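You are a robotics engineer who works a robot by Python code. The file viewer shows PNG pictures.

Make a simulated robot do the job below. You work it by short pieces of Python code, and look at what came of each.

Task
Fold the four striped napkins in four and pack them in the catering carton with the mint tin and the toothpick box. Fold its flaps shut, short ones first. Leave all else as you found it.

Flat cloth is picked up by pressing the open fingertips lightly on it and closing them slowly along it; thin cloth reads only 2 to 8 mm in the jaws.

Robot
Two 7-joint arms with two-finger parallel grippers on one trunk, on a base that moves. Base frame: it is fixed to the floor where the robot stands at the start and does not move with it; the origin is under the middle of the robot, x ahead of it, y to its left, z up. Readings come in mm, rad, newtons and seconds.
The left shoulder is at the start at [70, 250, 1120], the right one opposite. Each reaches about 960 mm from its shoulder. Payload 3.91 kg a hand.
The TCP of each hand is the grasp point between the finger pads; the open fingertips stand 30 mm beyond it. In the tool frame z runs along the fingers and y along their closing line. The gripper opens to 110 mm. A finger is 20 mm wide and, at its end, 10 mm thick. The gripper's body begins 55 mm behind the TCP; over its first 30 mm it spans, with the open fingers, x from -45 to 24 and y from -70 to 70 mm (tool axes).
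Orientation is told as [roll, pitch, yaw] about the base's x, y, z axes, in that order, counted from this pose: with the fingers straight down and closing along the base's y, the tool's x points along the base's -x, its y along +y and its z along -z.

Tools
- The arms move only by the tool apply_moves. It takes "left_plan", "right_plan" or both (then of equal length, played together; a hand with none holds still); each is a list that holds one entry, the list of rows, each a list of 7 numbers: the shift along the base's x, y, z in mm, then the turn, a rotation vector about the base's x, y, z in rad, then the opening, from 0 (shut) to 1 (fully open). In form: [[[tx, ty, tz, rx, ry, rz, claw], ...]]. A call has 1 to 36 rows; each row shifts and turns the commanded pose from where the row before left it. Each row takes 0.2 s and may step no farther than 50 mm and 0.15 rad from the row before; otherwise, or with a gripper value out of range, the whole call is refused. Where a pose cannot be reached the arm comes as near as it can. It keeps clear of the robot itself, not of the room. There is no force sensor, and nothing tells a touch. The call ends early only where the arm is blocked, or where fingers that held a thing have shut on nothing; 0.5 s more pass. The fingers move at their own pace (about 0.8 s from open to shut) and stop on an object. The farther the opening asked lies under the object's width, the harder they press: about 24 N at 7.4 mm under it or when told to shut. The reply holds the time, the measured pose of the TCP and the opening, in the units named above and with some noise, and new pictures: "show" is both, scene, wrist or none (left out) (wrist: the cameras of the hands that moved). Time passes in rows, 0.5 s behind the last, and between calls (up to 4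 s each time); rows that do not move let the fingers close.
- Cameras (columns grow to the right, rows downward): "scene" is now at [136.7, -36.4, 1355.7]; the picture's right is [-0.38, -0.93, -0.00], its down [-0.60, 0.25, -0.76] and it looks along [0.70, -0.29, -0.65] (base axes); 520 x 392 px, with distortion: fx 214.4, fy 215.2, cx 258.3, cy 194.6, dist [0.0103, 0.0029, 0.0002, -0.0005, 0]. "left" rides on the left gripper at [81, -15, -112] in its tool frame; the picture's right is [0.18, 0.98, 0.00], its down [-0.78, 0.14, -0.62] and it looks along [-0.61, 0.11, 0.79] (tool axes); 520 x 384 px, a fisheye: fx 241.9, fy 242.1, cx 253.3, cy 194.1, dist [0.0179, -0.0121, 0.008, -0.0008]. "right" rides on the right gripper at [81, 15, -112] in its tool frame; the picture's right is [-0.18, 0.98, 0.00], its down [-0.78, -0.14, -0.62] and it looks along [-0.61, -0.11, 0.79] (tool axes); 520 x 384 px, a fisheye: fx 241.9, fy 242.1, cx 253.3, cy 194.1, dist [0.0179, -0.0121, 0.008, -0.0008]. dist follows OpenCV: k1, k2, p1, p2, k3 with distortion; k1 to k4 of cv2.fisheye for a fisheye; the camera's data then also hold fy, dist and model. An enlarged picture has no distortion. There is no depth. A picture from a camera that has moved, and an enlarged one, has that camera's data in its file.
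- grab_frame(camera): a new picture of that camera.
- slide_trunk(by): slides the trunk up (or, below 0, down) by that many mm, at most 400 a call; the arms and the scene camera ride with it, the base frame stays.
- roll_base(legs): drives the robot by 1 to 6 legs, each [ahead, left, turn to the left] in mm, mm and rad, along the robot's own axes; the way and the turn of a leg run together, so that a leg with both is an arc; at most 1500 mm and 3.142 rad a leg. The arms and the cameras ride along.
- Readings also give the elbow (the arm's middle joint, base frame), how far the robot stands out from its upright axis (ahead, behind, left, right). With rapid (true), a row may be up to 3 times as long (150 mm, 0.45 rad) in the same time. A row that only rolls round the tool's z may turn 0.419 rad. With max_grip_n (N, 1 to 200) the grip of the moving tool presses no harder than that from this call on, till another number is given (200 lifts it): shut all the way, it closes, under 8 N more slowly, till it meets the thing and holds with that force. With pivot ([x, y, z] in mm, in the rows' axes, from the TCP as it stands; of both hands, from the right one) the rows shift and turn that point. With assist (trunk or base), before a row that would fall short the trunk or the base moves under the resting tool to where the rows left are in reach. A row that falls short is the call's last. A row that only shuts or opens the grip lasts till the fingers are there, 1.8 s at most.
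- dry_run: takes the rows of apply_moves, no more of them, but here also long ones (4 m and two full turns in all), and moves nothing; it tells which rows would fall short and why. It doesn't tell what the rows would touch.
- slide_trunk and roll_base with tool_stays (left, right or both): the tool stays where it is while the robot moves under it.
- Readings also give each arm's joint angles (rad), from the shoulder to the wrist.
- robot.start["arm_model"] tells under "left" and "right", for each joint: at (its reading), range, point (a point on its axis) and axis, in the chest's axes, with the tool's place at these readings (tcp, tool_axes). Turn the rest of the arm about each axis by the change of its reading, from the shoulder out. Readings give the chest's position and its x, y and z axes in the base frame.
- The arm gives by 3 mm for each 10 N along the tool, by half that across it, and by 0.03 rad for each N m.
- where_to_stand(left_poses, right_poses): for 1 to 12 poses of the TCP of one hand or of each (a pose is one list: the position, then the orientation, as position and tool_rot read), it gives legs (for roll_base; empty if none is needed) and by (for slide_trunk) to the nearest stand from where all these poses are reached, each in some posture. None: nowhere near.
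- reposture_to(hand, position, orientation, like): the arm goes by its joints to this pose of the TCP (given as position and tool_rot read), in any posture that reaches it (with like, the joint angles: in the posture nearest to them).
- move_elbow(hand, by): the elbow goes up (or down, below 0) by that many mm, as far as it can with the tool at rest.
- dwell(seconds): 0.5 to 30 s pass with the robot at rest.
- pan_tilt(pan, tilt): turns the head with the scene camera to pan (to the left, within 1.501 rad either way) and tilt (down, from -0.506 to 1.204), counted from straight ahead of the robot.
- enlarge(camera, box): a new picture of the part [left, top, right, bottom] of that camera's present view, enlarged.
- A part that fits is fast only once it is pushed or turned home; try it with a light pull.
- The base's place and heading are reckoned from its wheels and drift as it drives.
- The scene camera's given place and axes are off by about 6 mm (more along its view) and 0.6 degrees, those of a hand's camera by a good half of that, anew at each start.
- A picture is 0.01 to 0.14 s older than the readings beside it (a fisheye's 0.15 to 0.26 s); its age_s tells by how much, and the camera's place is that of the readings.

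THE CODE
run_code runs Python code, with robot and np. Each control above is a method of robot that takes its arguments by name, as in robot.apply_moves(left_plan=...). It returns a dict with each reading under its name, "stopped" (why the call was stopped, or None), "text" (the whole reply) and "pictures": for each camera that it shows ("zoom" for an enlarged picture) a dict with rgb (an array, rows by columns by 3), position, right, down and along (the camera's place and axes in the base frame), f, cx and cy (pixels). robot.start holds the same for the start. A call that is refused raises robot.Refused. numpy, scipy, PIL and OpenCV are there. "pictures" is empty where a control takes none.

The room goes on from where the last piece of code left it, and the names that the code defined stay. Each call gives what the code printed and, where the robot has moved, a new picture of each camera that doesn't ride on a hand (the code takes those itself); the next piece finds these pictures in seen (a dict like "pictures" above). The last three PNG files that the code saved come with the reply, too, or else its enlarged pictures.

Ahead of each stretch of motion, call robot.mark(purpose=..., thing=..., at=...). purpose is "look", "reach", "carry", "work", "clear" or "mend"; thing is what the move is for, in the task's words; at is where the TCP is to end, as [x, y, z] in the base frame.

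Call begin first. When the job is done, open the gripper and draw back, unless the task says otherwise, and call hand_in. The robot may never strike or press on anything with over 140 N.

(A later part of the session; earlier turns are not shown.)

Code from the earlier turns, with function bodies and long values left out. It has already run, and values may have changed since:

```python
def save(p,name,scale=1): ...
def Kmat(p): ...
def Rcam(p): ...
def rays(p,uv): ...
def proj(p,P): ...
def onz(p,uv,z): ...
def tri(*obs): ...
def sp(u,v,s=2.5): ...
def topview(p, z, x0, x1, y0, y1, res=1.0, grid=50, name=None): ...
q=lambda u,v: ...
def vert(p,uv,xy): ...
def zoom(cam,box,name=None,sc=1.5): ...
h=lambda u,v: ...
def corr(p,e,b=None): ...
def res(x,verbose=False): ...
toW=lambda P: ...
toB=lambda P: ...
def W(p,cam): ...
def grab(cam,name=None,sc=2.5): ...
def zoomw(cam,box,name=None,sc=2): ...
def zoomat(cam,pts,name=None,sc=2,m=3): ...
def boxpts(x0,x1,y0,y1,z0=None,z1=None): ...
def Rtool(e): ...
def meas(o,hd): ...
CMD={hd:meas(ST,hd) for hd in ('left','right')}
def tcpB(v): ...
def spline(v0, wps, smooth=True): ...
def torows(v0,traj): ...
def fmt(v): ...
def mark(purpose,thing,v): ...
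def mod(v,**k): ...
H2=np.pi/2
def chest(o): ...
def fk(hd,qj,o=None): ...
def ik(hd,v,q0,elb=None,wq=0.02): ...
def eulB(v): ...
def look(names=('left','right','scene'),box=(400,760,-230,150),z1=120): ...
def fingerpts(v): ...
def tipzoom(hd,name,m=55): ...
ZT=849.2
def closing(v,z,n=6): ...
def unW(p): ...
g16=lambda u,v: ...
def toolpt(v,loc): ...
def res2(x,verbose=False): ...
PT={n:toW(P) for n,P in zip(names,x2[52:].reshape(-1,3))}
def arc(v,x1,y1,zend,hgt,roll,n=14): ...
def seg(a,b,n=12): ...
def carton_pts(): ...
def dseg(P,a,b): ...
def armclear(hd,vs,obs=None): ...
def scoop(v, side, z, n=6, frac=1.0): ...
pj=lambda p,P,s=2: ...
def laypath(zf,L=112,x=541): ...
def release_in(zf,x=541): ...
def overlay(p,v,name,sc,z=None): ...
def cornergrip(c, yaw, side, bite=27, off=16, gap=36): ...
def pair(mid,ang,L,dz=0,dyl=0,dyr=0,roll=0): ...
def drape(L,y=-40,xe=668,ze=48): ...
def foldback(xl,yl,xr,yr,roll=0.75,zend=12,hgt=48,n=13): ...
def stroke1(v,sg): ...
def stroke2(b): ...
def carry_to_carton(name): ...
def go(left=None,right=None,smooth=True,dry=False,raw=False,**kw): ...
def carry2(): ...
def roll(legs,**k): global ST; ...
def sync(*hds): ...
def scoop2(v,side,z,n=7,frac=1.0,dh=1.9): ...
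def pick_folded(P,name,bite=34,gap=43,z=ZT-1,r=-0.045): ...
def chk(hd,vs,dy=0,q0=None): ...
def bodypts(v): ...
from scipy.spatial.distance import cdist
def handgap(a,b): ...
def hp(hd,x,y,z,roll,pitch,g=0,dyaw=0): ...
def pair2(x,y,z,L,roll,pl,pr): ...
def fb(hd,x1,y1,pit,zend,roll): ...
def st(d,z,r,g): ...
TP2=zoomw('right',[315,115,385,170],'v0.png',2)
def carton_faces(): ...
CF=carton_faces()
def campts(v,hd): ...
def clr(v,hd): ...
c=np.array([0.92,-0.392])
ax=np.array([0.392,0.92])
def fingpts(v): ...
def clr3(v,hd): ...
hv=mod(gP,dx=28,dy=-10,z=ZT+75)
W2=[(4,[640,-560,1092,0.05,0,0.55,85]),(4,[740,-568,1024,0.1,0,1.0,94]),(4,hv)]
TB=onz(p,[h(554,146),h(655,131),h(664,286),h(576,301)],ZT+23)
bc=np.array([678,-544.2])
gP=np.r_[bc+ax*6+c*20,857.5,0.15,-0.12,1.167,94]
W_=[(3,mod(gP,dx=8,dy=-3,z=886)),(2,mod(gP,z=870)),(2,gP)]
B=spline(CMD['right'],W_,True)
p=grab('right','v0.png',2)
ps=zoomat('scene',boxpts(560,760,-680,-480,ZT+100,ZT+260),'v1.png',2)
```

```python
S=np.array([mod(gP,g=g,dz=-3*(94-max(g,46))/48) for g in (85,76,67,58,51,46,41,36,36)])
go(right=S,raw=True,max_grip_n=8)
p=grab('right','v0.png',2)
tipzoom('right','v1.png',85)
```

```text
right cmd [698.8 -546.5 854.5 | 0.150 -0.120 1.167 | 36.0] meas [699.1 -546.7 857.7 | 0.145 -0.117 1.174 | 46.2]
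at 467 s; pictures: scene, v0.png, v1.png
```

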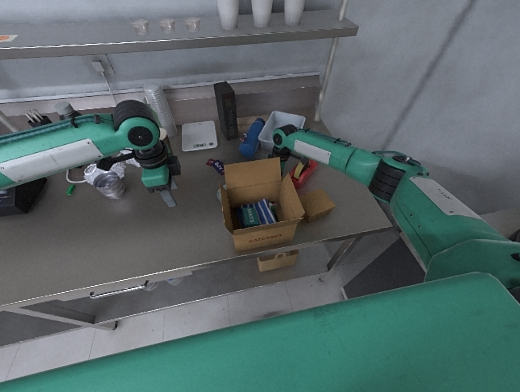

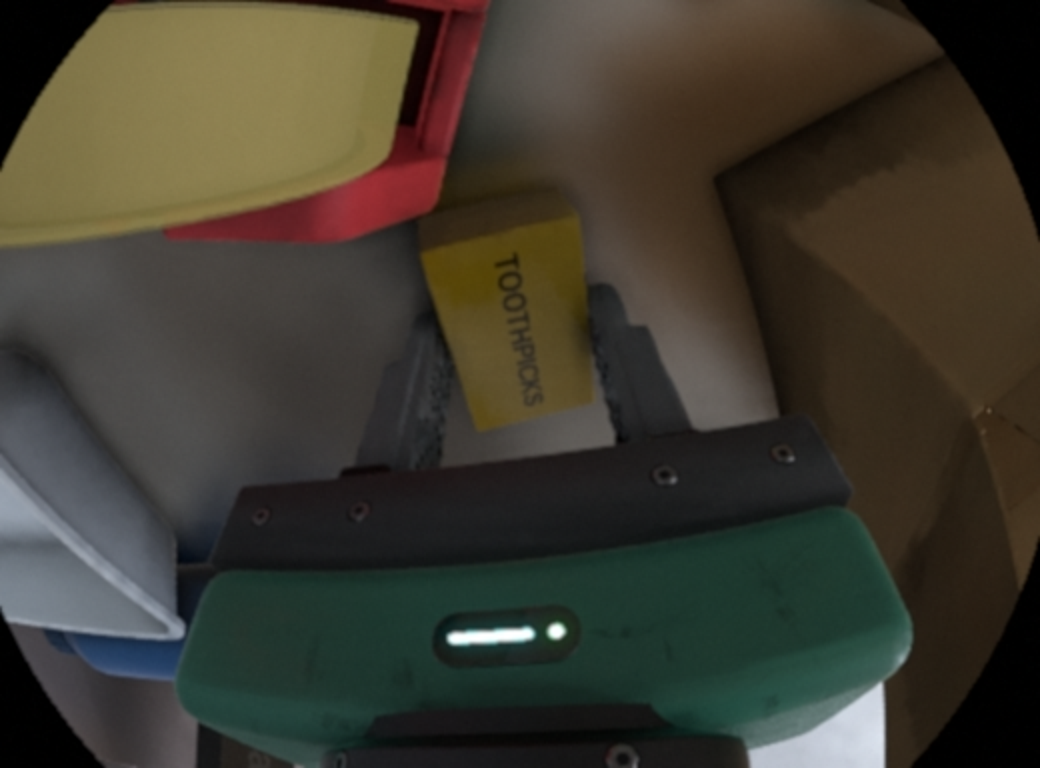

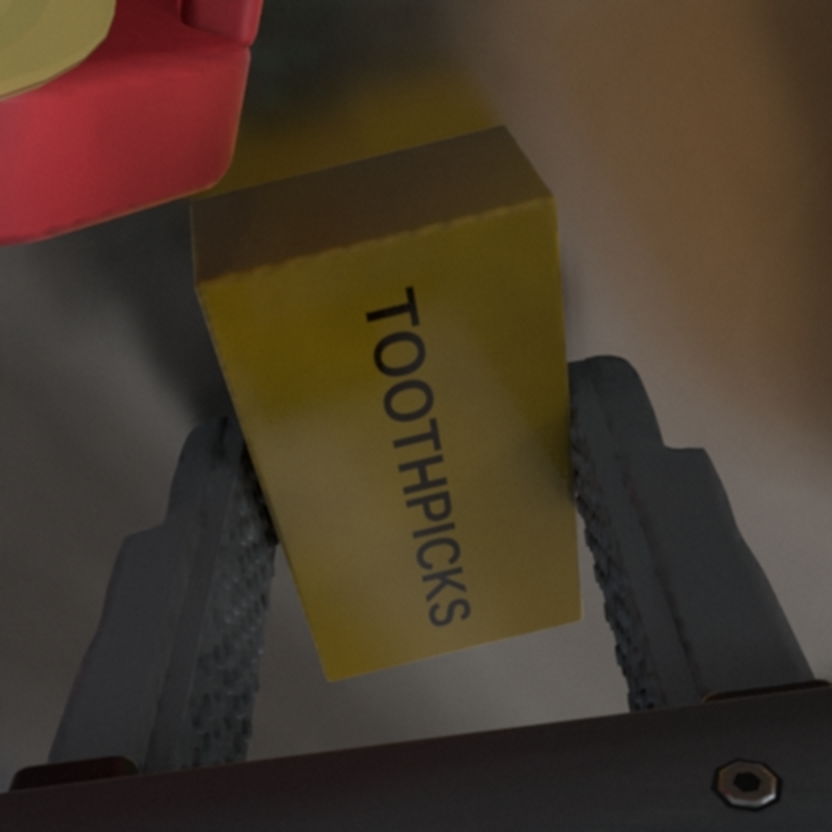

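```python
b=CMD['right'].copy(); G=36
W_=[(3,[707,-544,885,0.15,-0.12,1.167,G]),(3,[733,-546,960,0.13,-0.08,1.14,G]),(3,[733,-548,1055,0.1,-0.04,1.0,G]),(3,[680,-535,1100,0.08,-0.04,0.65,G]),(3,[585,-492,1088,0.02,-0.04,0.25,G]),(3,[553,-476,1020,-0.03,-0.04,0.03,G]),(4,[552,-478,925,-0.08,-0.04,0,G])]
B=spline(b,W_,True)
def boxheld(v): return np.array(v[:3])+np.array([[a,s,z] for a in (-33,0,45) for s in (-24,24) for z in (-18,13)])@Rtool(v[3:6]).T
print([clr3(v,'right')+(float(cdist(boxheld(v),CF).min().round()),) for v in B])
fin=[552,-480,890,-0.1,-0.04,0,G]; print(clr3(fin,'right')); armclear('right',[w for n,w in W_[-3:]]+[fin])
```

```text
[(11.0, 69.0, 50.0, 51.0), (10.0, 69.0, 53.0, 53.0), (8.0, 70.0, 56.0, 57.0), (9.0, 70.0, 57.0, 65.0), (13.0, 71.0, 58.0, 76.0), (14.0, 80.0, 54.0, 76.0), (37.0, 97.0, 51.0, 65.0), (70.0, 122.0, 50.0, 54.0), (97.0, 144.0, 57.0, 48.0), (117.0, 159.0, 56.0, 38.0), (131.0, 172.0, 54.0, 32.0), (135.0, 180.0, 52.0, 42.0), (132.0, 182.0, 47.0, 36.0), (128.0, 192.0, 47.0, 32.0), (124.0, 173.0, 60.0, 35.0), (112.0, 153.0, 68.0, 42.0), (95.0, 125.0, 71.0, 45.0), (77.0, 98.0, 64.0, 41.0), (60.0, 74.0, 55.0, 32.0), (47.0, 51.0, 47.0, 28.0), (29.0, 39.0, 40.0, 28.0), (22.0, 33.0, 39.0, 28.0)]
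(11.0, 21.0, 37.0)
[585.0 -492.0 1088.0 | 0.020 -0.040 0.250 | 36.0] q [1.28, 0.61, -1.22, 1.78, 1.35, -1.75, 0.86] err 0.0 elbow [ 400. -814. 1231.] axis dist fore 258 upper 307 wrist 139
[553.0 -476.0 1020.0 | -0.030 -0.040 0.030 | 36.0] q [1.18, 0.58, -1.29, 1.85, 1.22, -1.72, 1.16] err 0.0 elbow [ 393. -805. 1193.] axis dist fore 196 upper 285 wrist 112
[552.0 -478.0 925.0 | -0.080 -0.040 0.000 | 36.0] q [1.07, 0.55, -1.38, 1.76, 1.07, -1.62, 1.17] err 0.0 elbow [ 382. -794. 1156.] axis dist fore 131 upper 263 wrist 79
[552.0 -480.0 890.0 | -0.100 -0.040 0.000 | 36.0] q [1.03, 0.53, -1.42, 1.71, 1.02, -1.58, 1.16] err 0.0 elbow [ 379. -788. 1143.] axis dist fore 108 upper 254 wrist 66
at 467 s; pictures: none, as the robot has not moved
```

```python
mark('carry','toothpick box',fin)
go(right=W_)
p=grab('right','v0.png',2)
ZS=zoomat('scene',boxpts(470,610,-540,-370,870,925),'v1.png',2)
pl=grab('left','v2.png',2)
```

```text
right cmd [552.0 -478.0 925.0 | -0.080 -0.040 0.000 | 36.0] meas [551.4 -478.5 927.8 | -0.082 -0.035 0.005 | 46.2]
at 472 s; pictures: scene, v0.png, v1.png, v2.png
```

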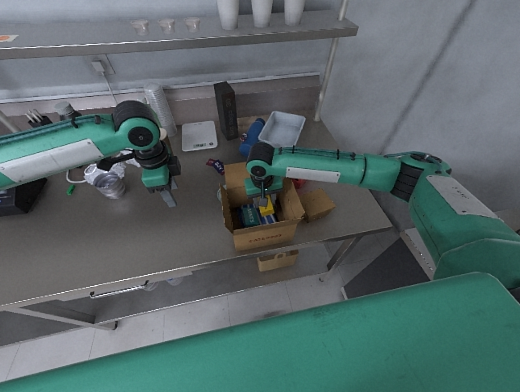

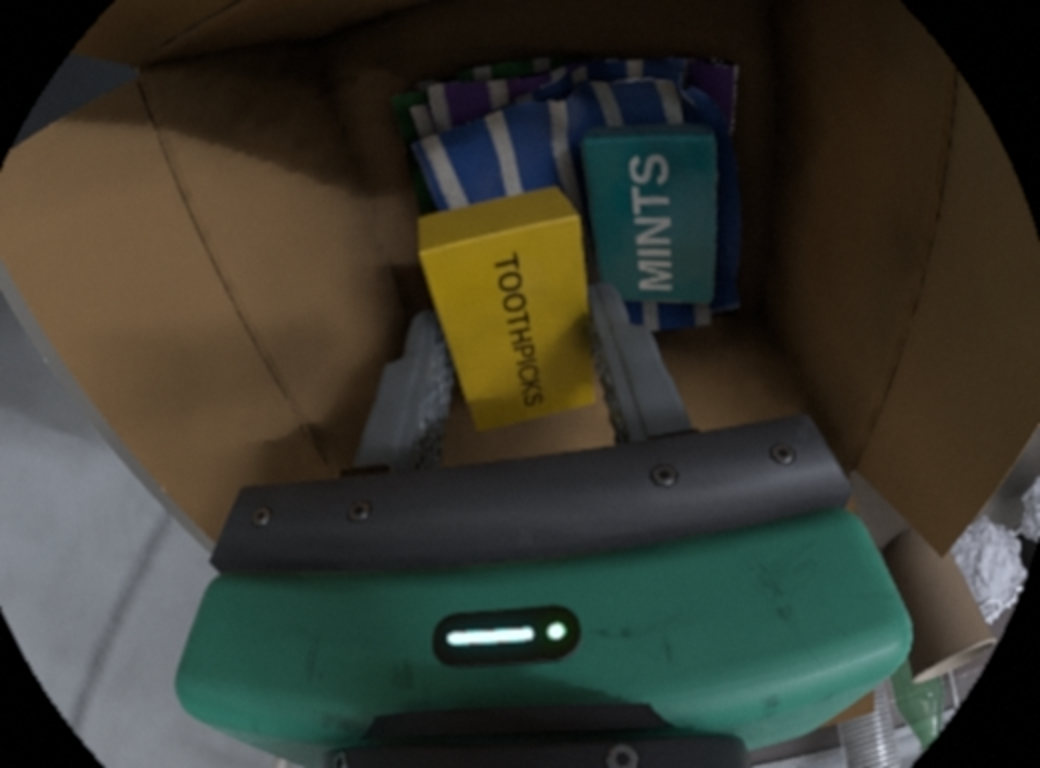

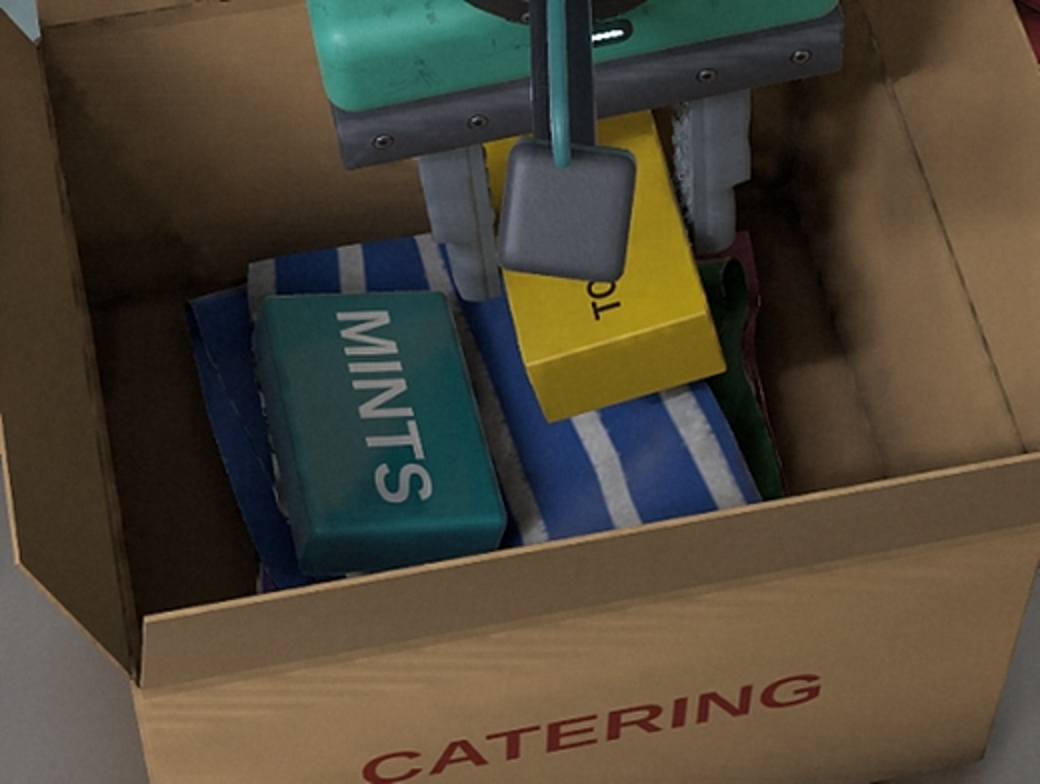

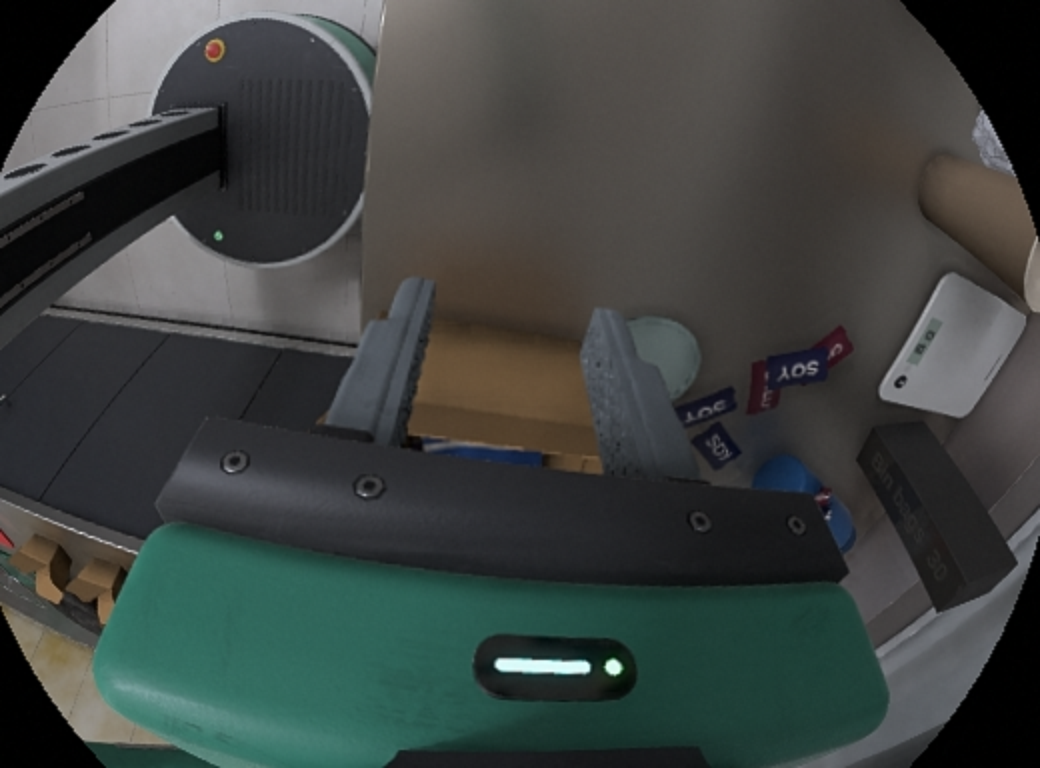

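```python
for k,(a,b) in dict(tNR=((584,141),(506,527)),tNL=((716,135),(305,542)),tFL=((713,302),(262,297)),bNL=((556,187),(549,421)),bNR=((419,217),(725,371)),bTL=((579,210),(528,366)),bTR=((421,249),(706,315))).items():
    print(k,tri((p,h(*a)),(ZS,h(*b))))
```

```text
tNR (array([ 501.5, -447.7,  888.9]), [0.4, 0.4])
tNL (array([ 502.4, -399.4,  894.5]), [1.7, 1.7])
tFL (array([ 575.4, -399.1,  892.4]), [2.1, 2.1])
bNL (array([ 506.7, -459.1,  925.8]), [0.6, 0.6])
bNR (array([ 506. , -500.1,  935.9]), [0.4, 0.4])
bTL (array([ 505. , -453.6,  953.4]), [0.8, 0.8])
bTR (array([ 506.9, -494.3,  959.4]), [0.6, 0.6])
at 472 s; pictures: none, as the robot has not moved
```

```python
fin=np.array([551,-484,880,-0.14,-0.04,0,36]); print(clr3(fin,'right')); armclear('right',[fin])
mark('carry','toothpick box',fin)
go(right=[(2,mod(fin,z=900,r=-0.12)),(3,fin)])
p=grab('right','v0.png',2)
mark('clear','toothpick box',[548,-478,1040,0,0,0,0])
go(right=[(2,mod(fin,dy=-2,g=55)),(1,mod(fin,dy=-2,g=55)),(3,mod(fin,dy=2,z=925,g=55)),(3,[546,-470,1040,-0.05,0,0.05,55])])
p=grab('right','v1.png',2)
ZS=zoomat('scene',boxpts(470,610,-540,-370,870,925),'v2.png',2)
```

```text
(7.0, 16.0, 35.0)
[551.0 -484.0 880.0 | -0.140 -0.040 0.000 | 36.0] q [1.07, 0.52, -1.5, 1.69, 1.03, -1.56, 1.19] err 0.0 elbow [ 386. -785. 1153.] axis dist fore 104 upper 254 wrist 66
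right cmd [551.0 -484.0 880.0 | -0.140 -0.040 0.000 | 36.0] meas [551.2 -484.0 883.4 | -0.143 -0.035 0.008 | 46.2]
right cmd [546.0 -470.0 1040.0 | -0.050 0.000 0.050 | 55.0] meas [546.0 -469.8 1044.7 | -0.054 0.000 0.055 | 55.1]
at 476 s; pictures: scene, v0.png, v1.png, v2.png
```

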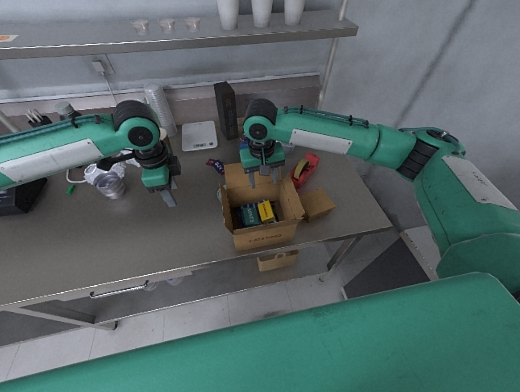

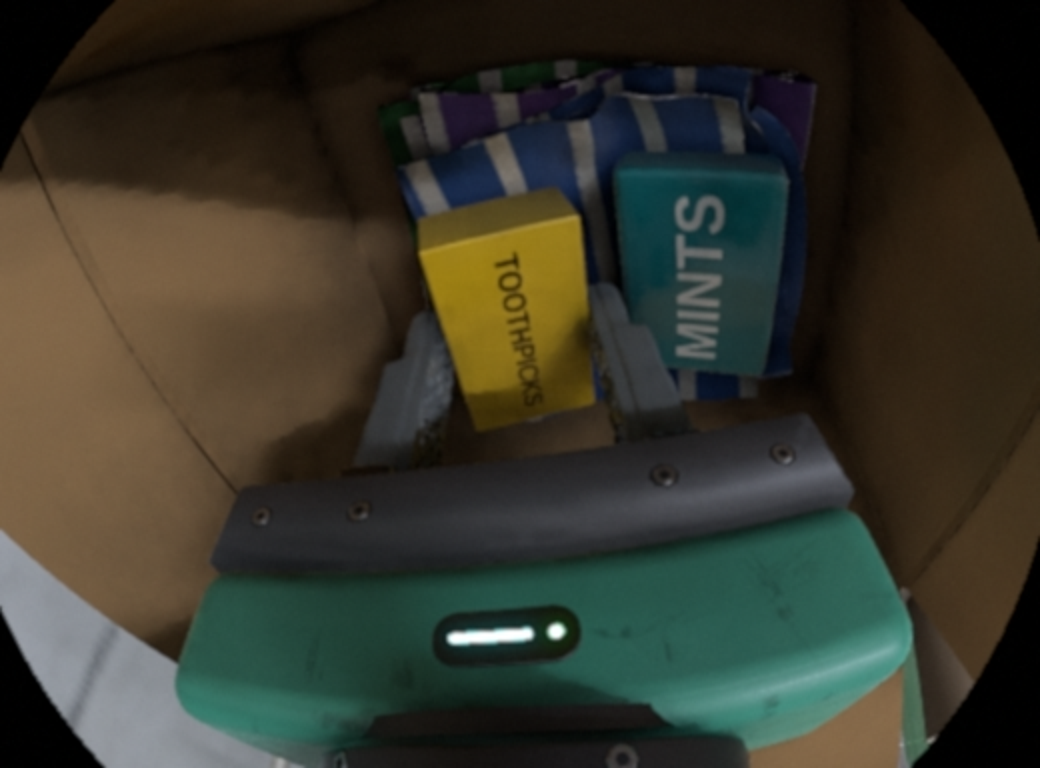

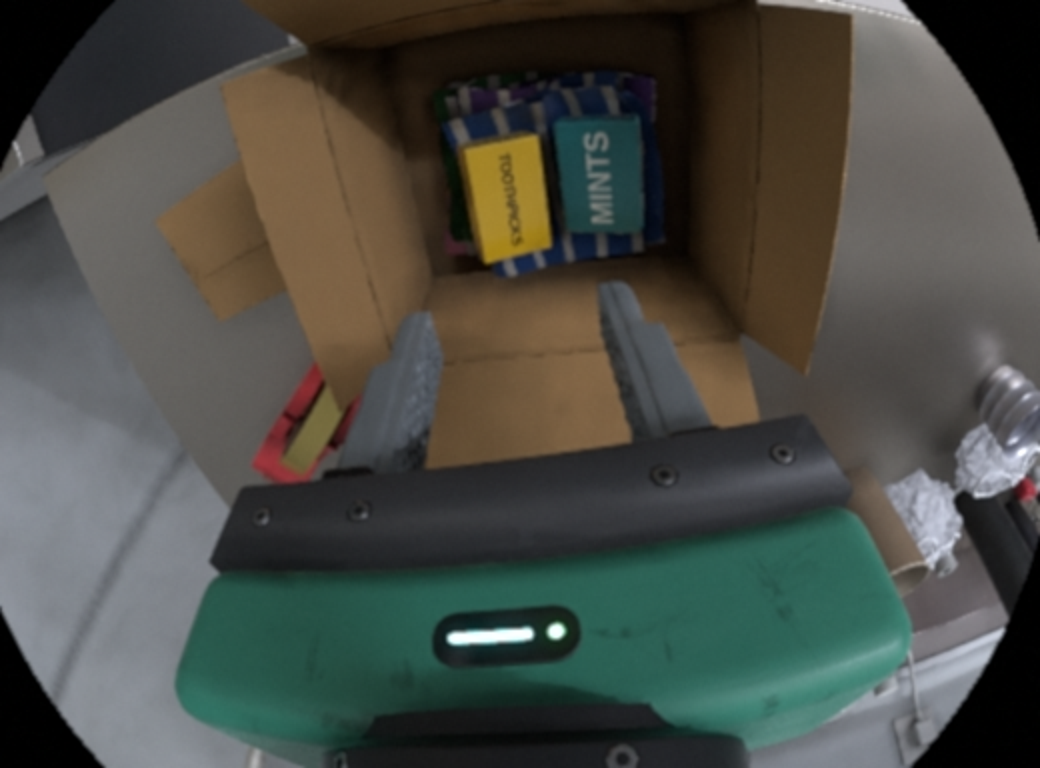

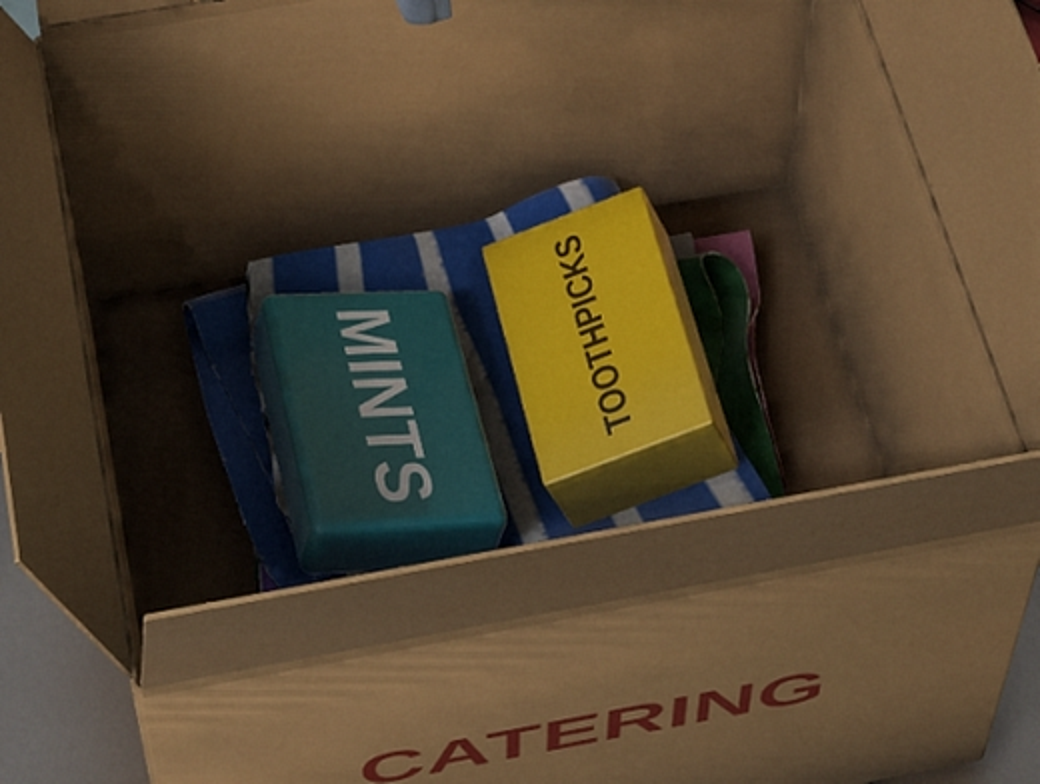

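```python
HZ=965
def sf(hd,u,w,pit=-0.25,g=60):
    if hd=='left': return np.array([525,-354-u,HZ+w-0.8,0,pit,-H2,g])
    return np.array([525,-552+u,HZ+w-3.5,0,pit,H2,g])
WR=[(3,[535,-530,1052,0,-0.05,0.5,58]),(4,[527,-592,1045,0,-0.18,1.2,60]),(3,sf('right',-46,42)),(1,sf('right',-44,34))]
WL=[(6,[525,-270,1045,0,-0.18,-H2,58]),(4,sf('left',-46,40)),(1,sf('left',-44,34))]
A=spline(CMD['left'],WL,True); B=spline(CMD['right'],WR,True)
print([clr3(b,'right') for b in B]); print([clr3(b,'left') for b in A])
UW=[(-12,33),(6,30),(21,19),(31,6),(33,-3),(33,-9)]
print([float(handgap(sf('left',*q_),sf('right',*q_))) for q_ in UW])
armclear('right',[WR[-1][1],sf('right',33,-9)]); armclear('left',[WL[-1][1],sf('left',33,-9)])
```

```text
[(96.0, 121.0, 56.0), (100.0, 124.0, 43.0), (103.0, 124.0, 40.0), (101.0, 128.0, 40.0), (93.0, 139.0, 39.0), (91.0, 153.0, 35.0), (95.0, 166.0, 35.0), (90.0, 171.0, 26.0), (78.0, 165.0, 17.0), (69.0, 158.0, 20.0), (63.0, 151.0, 20.0)]
[(152.0, 263.0, 123.0), (147.0, 256.0, 114.0), (140.0, 246.0, 103.0), (132.0, 235.0, 91.0), (123.0, 224.0, 78.0), (114.0, 212.0, 66.0), (104.0, 199.0, 53.0), (91.0, 183.0, 37.0), (80.0, 168.0, 24.0), (71.0, 158.0, 19.0), (67.0, 153.0, 19.0)]
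[176.9, 140.9, 110.9, 90.9, 86.9, 86.9]
[525.0 -596.0 995.5 | 0.000 -0.250 1.571 | 60.0] q [1.1, 1.0, -1.28, 1.94, 1.46, -1.36, -0.69] err 0.0 elbow [ 281. -929. 1221.] axis dist fore 213 upper 385 wrist 82
[525.0 -519.0 952.5 | 0.000 -0.250 1.571 | 60.0] q [1.06, 0.83, -1.34, 1.91, 1.33, -1.32, -0.55] err 0.0 elbow [ 323. -883. 1186.] axis dist fore 154 upper 344 wrist 38
[525.0 -310.0 998.2 | 0.000 -0.250 -1.571 | 60.0] q [1.29, 0.56, -1.51, 1.87, 1.38, -1.31, -0.28] err 0.0 elbow [ 407.   95. 1223.] axis dist fore 215 upper 451 wrist 83
[525.0 -387.0 955.2 | 0.000 -0.250 -1.571 | 60.0] q [1.24, 0.37, -1.56, 1.73, 1.3, -1.27, -0.22] err 0.0 elbow [ 431.   25. 1195.] axis dist fore 157 upper 400 wrist 40
at 476 s; pictures: none, as the robot has not moved
```

```python
mark('reach','short flaps',WR[-1][1])
go(left=WL,right=WR)
mark('work','short flaps',sf('right',33,-9))
NS=[2,2,2,2,1,1]
go(left=[(n,sf('left',*q_)) for n,q_ in zip(NS,UW)],right=[(n,sf('right',*q_)) for n,q_ in zip(NS,UW)])
ps=zoomat('scene',boxpts(400,660,-600,-310,ZT+80,ZT+220),'v0.png',2)
pl=grab('left','v1.png',2); p=grab('right','v2.png',2)
```

```text
left cmd [525.0 -310.0 998.2 | 0.000 -0.250 -1.571 | 60.0] meas [525.2 -310.6 998.8 | -0.007 -0.250 -1.573 | 59.2]
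right cmd [525.0 -596.0 995.5 | 0.000 -0.250 1.571 | 60.0] meas [525.8 -596.2 999.2 | -0.007 -0.248 1.579 | 58.1]
left cmd [525.0 -387.0 955.2 | 0.000 -0.250 -1.571 | 60.0] meas [525.4 -385.7 966.6 | 0.003 -0.249 -1.573 | 59.0]
right cmd [525.0 -519.0 952.5 | 0.000 -0.250 1.571 | 60.0] meas [525.5 -519.9 967.4 | -0.005 -0.246 1.579 | 58.1]
at 482 s; pictures: scene, v0.png, v1.png, v2.png
```

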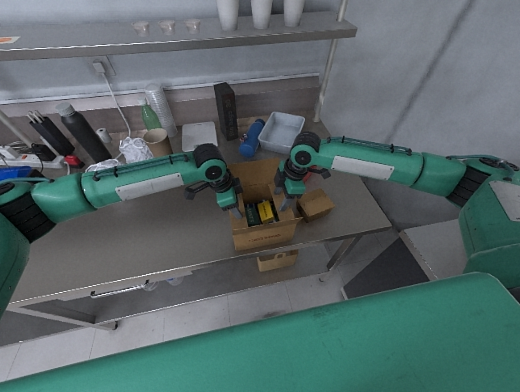

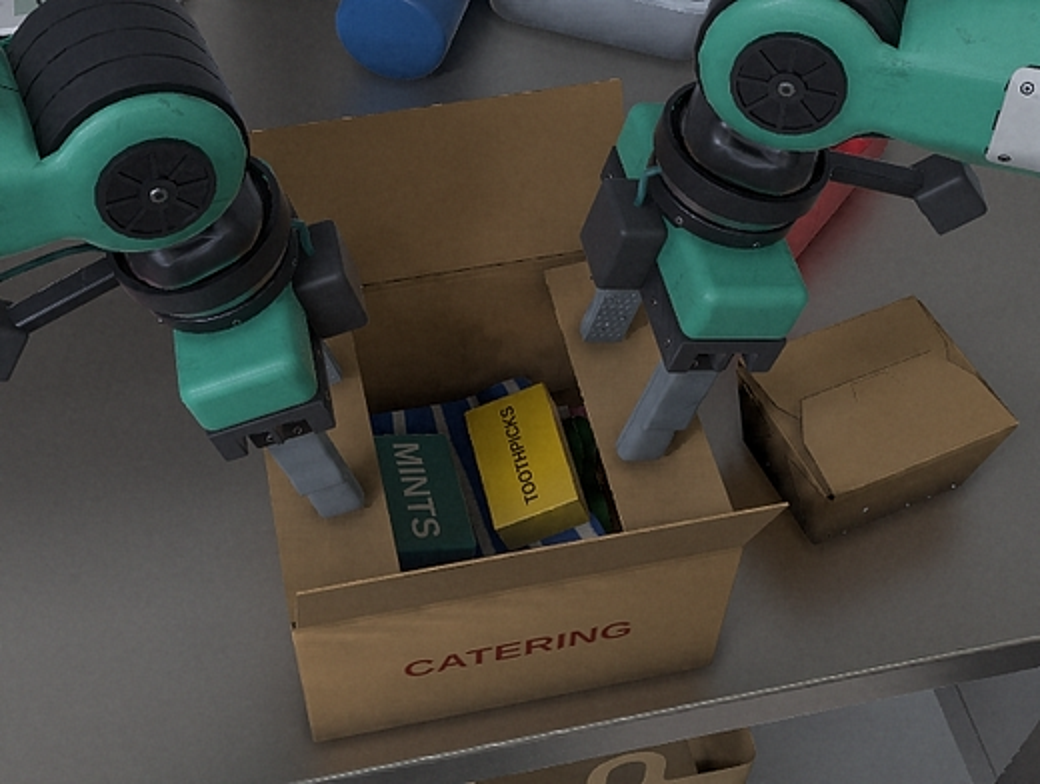

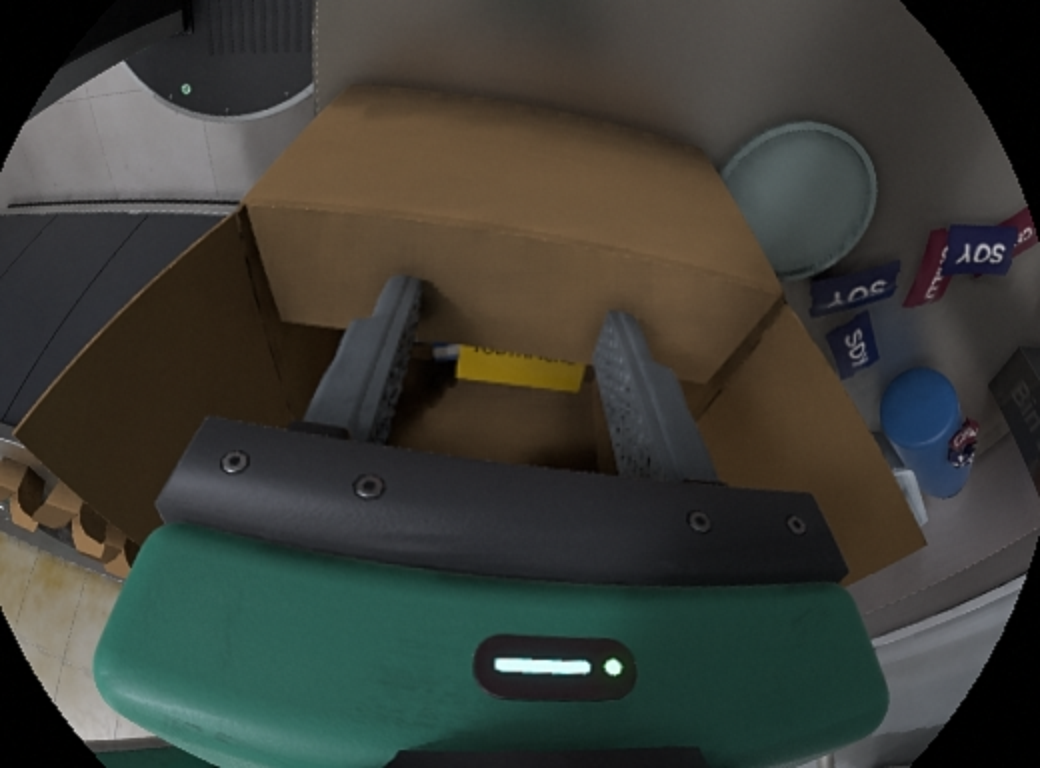

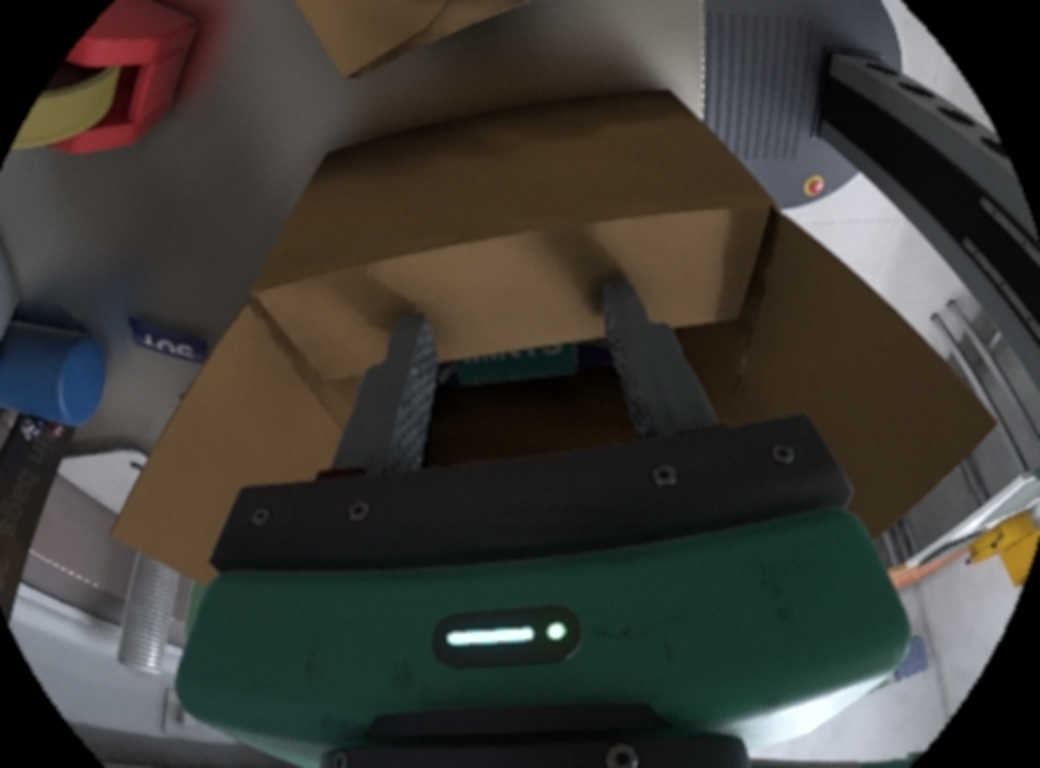

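```python
mark('clear','short flaps',sf('right',25,70))
go(left=[(2,sf('left',33,12)),(3,sf('left',24,70))],right=[(2,sf('right',33,12)),(3,sf('right',24,70))])
ps=zoomat('scene',boxpts(400,660,-600,-310,ZT+80,ZT+220),'v0.png',2)
pl=grab('left','v1.png',2); p=grab('right','v2.png',2)
```

```text
left cmd [525.0 -378.0 1034.2 | 0.000 -0.250 -1.571 | 60.0] meas [524.4 -378.9 1035.1 | -0.005 -0.250 -1.573 | 59.2]
right cmd [525.0 -528.0 1031.5 | 0.000 -0.250 1.571 | 60.0] meas [525.7 -527.6 1035.7 | -0.007 -0.250 1.578 | 58.1]
at 483 s; pictures: scene, v0.png, v1.png, v2.png
```

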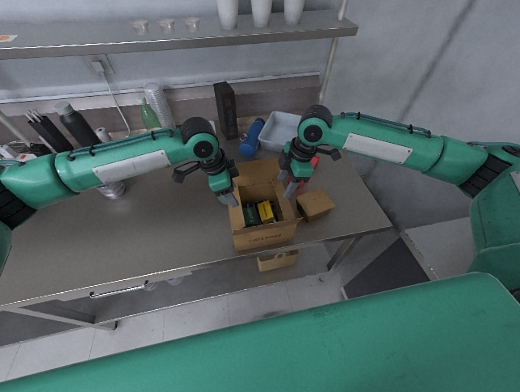

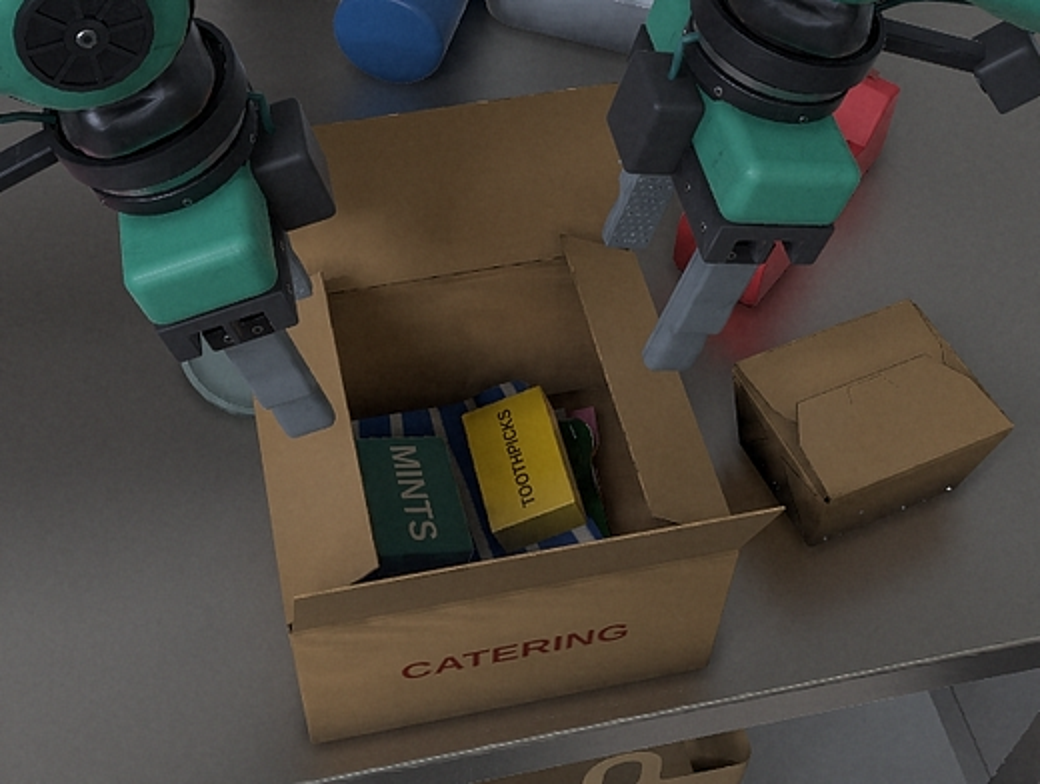

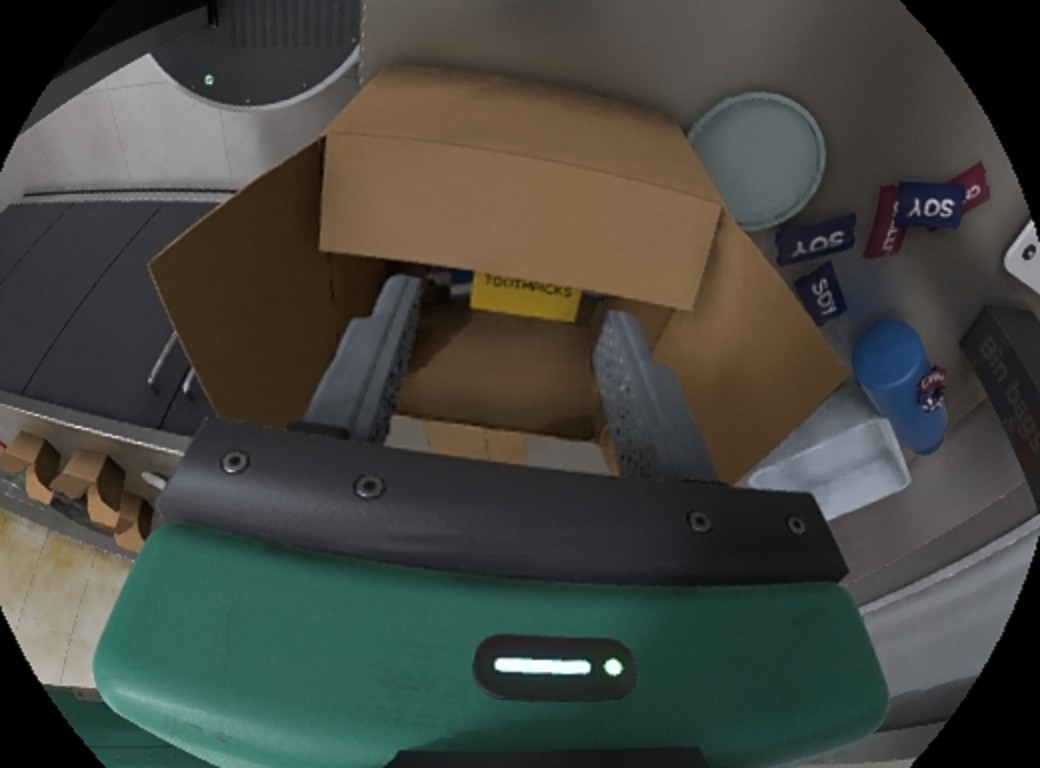

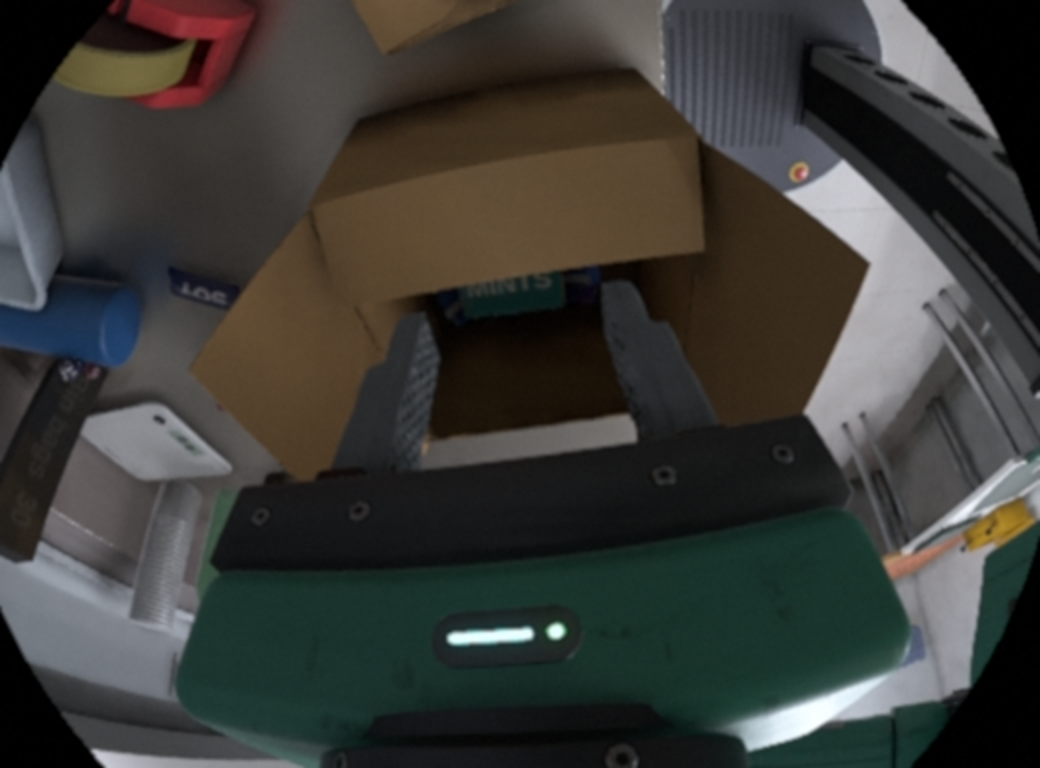

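```python
for k,obs in dict(Lf=[(ps,(321,272)),(pl,(693,310))],Ln=[(ps,(378,568)),(pl,(320,250))],Rf=[(ps,(559,234)),(p,(357,307))],Rn=[(ps,(651,517)),(p,(704,251))],Nl=[(ps,(294,598)),(pl,(149,265))],Nr=[(ps,(784,508)),(p,(869,264))],rA=[(ps,(288,630)),(pl,(326,133))]).items():
    print(k,tri(*[(c_,h(*uv)) for c_,uv in obs]))
print(onz(pl,[h(849,376)],1050),onz(p,[h(190,368)],1050),onz(ps,[h(309,742),h(712,667)],ZT))
```

```text
Lf (array([ 608.2, -393.6,  991.9]), [0.5, 0.5])
Ln (array([ 443.4, -395. ,  992.1]), [0.2, 0.2])
Rf (array([ 602.4, -511.2,  995.2]), [4.1, 4.1])
Rn (array([ 443.7, -513.4,  993. ]), [1.3, 1.3])
Nl (array([ 404.7, -360.7, 1049.6]), [0.2, 0.2])
Nr (array([ 405.7, -549.5, 1050.2]), [0.8, 0.8])
rA (array([ 437.9, -354.1,  962.9]), [0.0, 0.0])
[[ 645.5 -358.9 1050. ]] [[ 644.7 -548.4 1050. ]] [[ 436.4 -353.2  849.2]
 [ 436.5 -556.   849.2]]
at 483 s; pictures: none, as the robot has not moved
```

```python
_bp=bodypts
def bodypts(v):
    R=Rtool(v[3:6]); E=np.array([[x_,y_,z_] for x_ in (-68,-55) for y_ in (-24,0,24) for z_ in (-110,-130,-150,-170,-190)])
    return np.vstack([_bp(v),np.array(v[:3])+E@R.T])
YM=-453.5
def lf(hd,u,w,pit=-0.3,g=60):
    if hd=='left': return np.array([437+u,YM,966+w-0.6,0.006,pit,0,g])
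    return np.array([613-u,YM,966+w-3.8,0.006,pit,np.pi,g])
hold=np.array([580,YM,967.5-3.8-2.0,0.006,-0.22,np.pi,102])
WR=[(3,[540,-520,1045,0,-0.25,2.0,85]),(4,[565,-480,1045,0,-0.24,2.6,110]),(4,mod(hold,z=1008,g=110))]
WL=[(3,[485,-385,1078,0,-0.26,-1.15,60]),(4,[405,-415,1082,0,-0.3,-0.55,60]),(4,lf('left',-62,72))]
A=spline(CMD['left'],WL,True); B=spline(CMD['right'],WR,True); print([float(handgap(a,b)) for a,b in zip(A,B)])
CFall=CF.copy(); CF=CFall[600:]   # the short flaps are in now
print([clr3(b,'right') for b in B]); print([clr3(b,'left') for b in A]); print(clr3(hold,'right'))
LU=[(-12,68),(22,60),(45,42),(55,22),(58,9),(58,4)]
print([float(handgap(lf('left',*q_),hold)) for q_ in LU])
chk('right',[w for n,w in WR]+[hold,lf('right',-62,110),lf('right',-62,70),lf('right',58,4)]); chk('left',[w for n,w in WL]+[lf('left',58,4)])
go(left=WL,right=WR,dry=True)
```

```text
[72.1, 73.7, 75.8, 78.2, 85.0, 94.4, 104.7, 113.4, 123.0, 130.7, 134.1]
[(76.0, 155.0, 63.0), (74.0, 147.0, 56.0), (74.0, 134.0, 49.0), (73.0, 120.0, 43.0), (72.0, 106.0, 38.0), (72.0, 98.0, 35.0), (72.0, 99.0, 35.0), (68.0, 95.0, 36.0), (58.0, 88.0, 37.0), (48.0, 78.0, 37.0), (43.0, 72.0, 37.0)]
[(82.0, 144.0, 65.0), (93.0, 143.0, 58.0), (103.0, 142.0, 47.0), (104.0, 139.0, 34.0), (105.0, 141.0, 27.0), (105.0, 146.0, 30.0), (107.0, 156.0, 29.0), (105.0, 162.0, 23.0), (97.0, 163.0, 15.0), (88.0, 160.0, 14.0), (81.0, 157.0, 22.0)]
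(19.0, 33.0, 22.0)
[94.6, 59.8, 33.3, 19.7, 15.1, 14.6]
right [540.0 -520.0 1045.0 | 0.000 -0.250 2.000 | 85.0] [1.23, 0.79, -1.29, 1.85, 1.56, -1.53, -0.98] err 0.0 elbow [ 352. -873. 1227.]
right [565.0 -480.0 1045.0 | 0.000 -0.240 2.600 | 110.0] [1.29, 0.6, -1.34, 1.66, 1.59, -1.66, -1.55] err 0.0 elbow [ 401. -812. 1230.]
right [580.0 -453.5 1008.0 | 0.006 -0.220 3.142 | 110.0] [1.3, 0.46, -1.43, 1.53, 1.52, -1.69, -2.08] err 0.0 elbow [ 426. -763. 1225.]
right [580.0 -453.5 961.7 | 0.006 -0.220 3.142 | 102.0] [1.24, 0.45, -1.46, 1.49, 1.47, -1.63, -2.11] err 0.0 elbow [ 422. -759. 1204.]
right [675.0 -453.5 1072.2 | 0.006 -0.300 3.142 | 60.0] [1.43, 0.28, -1.39, 1.06, 1.59, -1.84, -2.35] err 0.0 elbow [ 459. -693. 1267.]
right [675.0 -453.5 1032.2 | 0.006 -0.300 3.142 | 60.0] [1.38, 0.27, -1.41, 1.04, 1.56, -1.79, -2.37] err 0.0 elbow [ 456. -691. 1248.]
right [555.0 -453.5 966.2 | 0.006 -0.300 3.142 | 60.0] [1.23, 0.46, -1.44, 1.52, 1.52, -1.68, -2.09] err 0.0 elbow [ 419. -763. 1199.]
left [485.0 -385.0 1078.0 | 0.000 -0.260 -1.150 | 60.0] [1.38, 0.4, -1.45, 1.99, 1.32, -1.45, 0.42] err 0.0 elbow [ 442.   34. 1252.]
left [405.0 -415.0 1082.0 | 0.000 -0.300 -0.550 | 60.0] [1.33, 0.23, -1.45, 2.17, 1.11, -1.69, 1.32] err 0.0 elbow [ 455.  -32. 1226.]
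left [375.0 -453.5 1037.4 | 0.006 -0.300 0.000 | 60.0] [1.2, 0.01, -1.52, 2.06, 0.97, -1.91, 1.93] err 0.0 elbow [ 445. -117. 1175.]
left [495.0 -453.5 969.4 | 0.006 -0.300 0.000 | 60.0] [1.19, 0.09, -1.56, 1.76, 0.89, -1.64, 1.64] err 0.0 elbow [ 443.  -85. 1171.]
left n 12 max step 23.2 0.141
right n 12 max step 14.5 0.141
every row is in reach
at 483 s; pictures: scene
```

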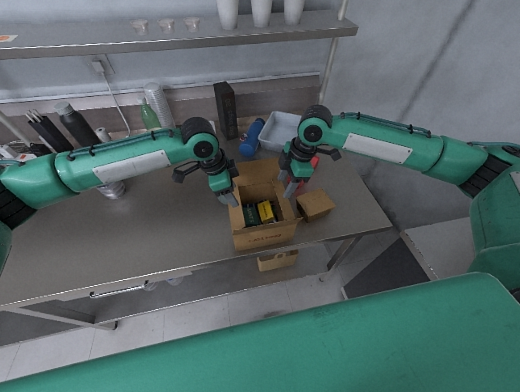

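```python
WL=[(3,[485,-385,1082,0,-0.26,-1.15,60]),(4,[400,-415,1088,0,-0.28,-0.55,60]),(4,lf('left',-66,74,-0.27))]
mark('reach','short flaps',hold)
go(left=WL,right=WR)
p=grab('right'); overlay(p,mod(hold,g=110),'v0.png',2,992)
ps=zoomat('scene',boxpts(400,660,-600,-310,ZT+80,ZT+220),'v1.png',2)
```

```text
left cmd [371.0 -453.5 1039.4 | 0.006 -0.270 0.000 | 60.0] meas [370.8 -454.4 1040.0 | 0.002 -0.269 0.001 | 59.2]
right cmd [580.0 -453.5 1008.0 | 0.006 -0.220 3.142 | 110.0] meas [580.1 -452.7 1011.3 | -0.005 -0.218 -3.134 | 110.0]
at 486 s; pictures: scene, v0.png, v1.png
```

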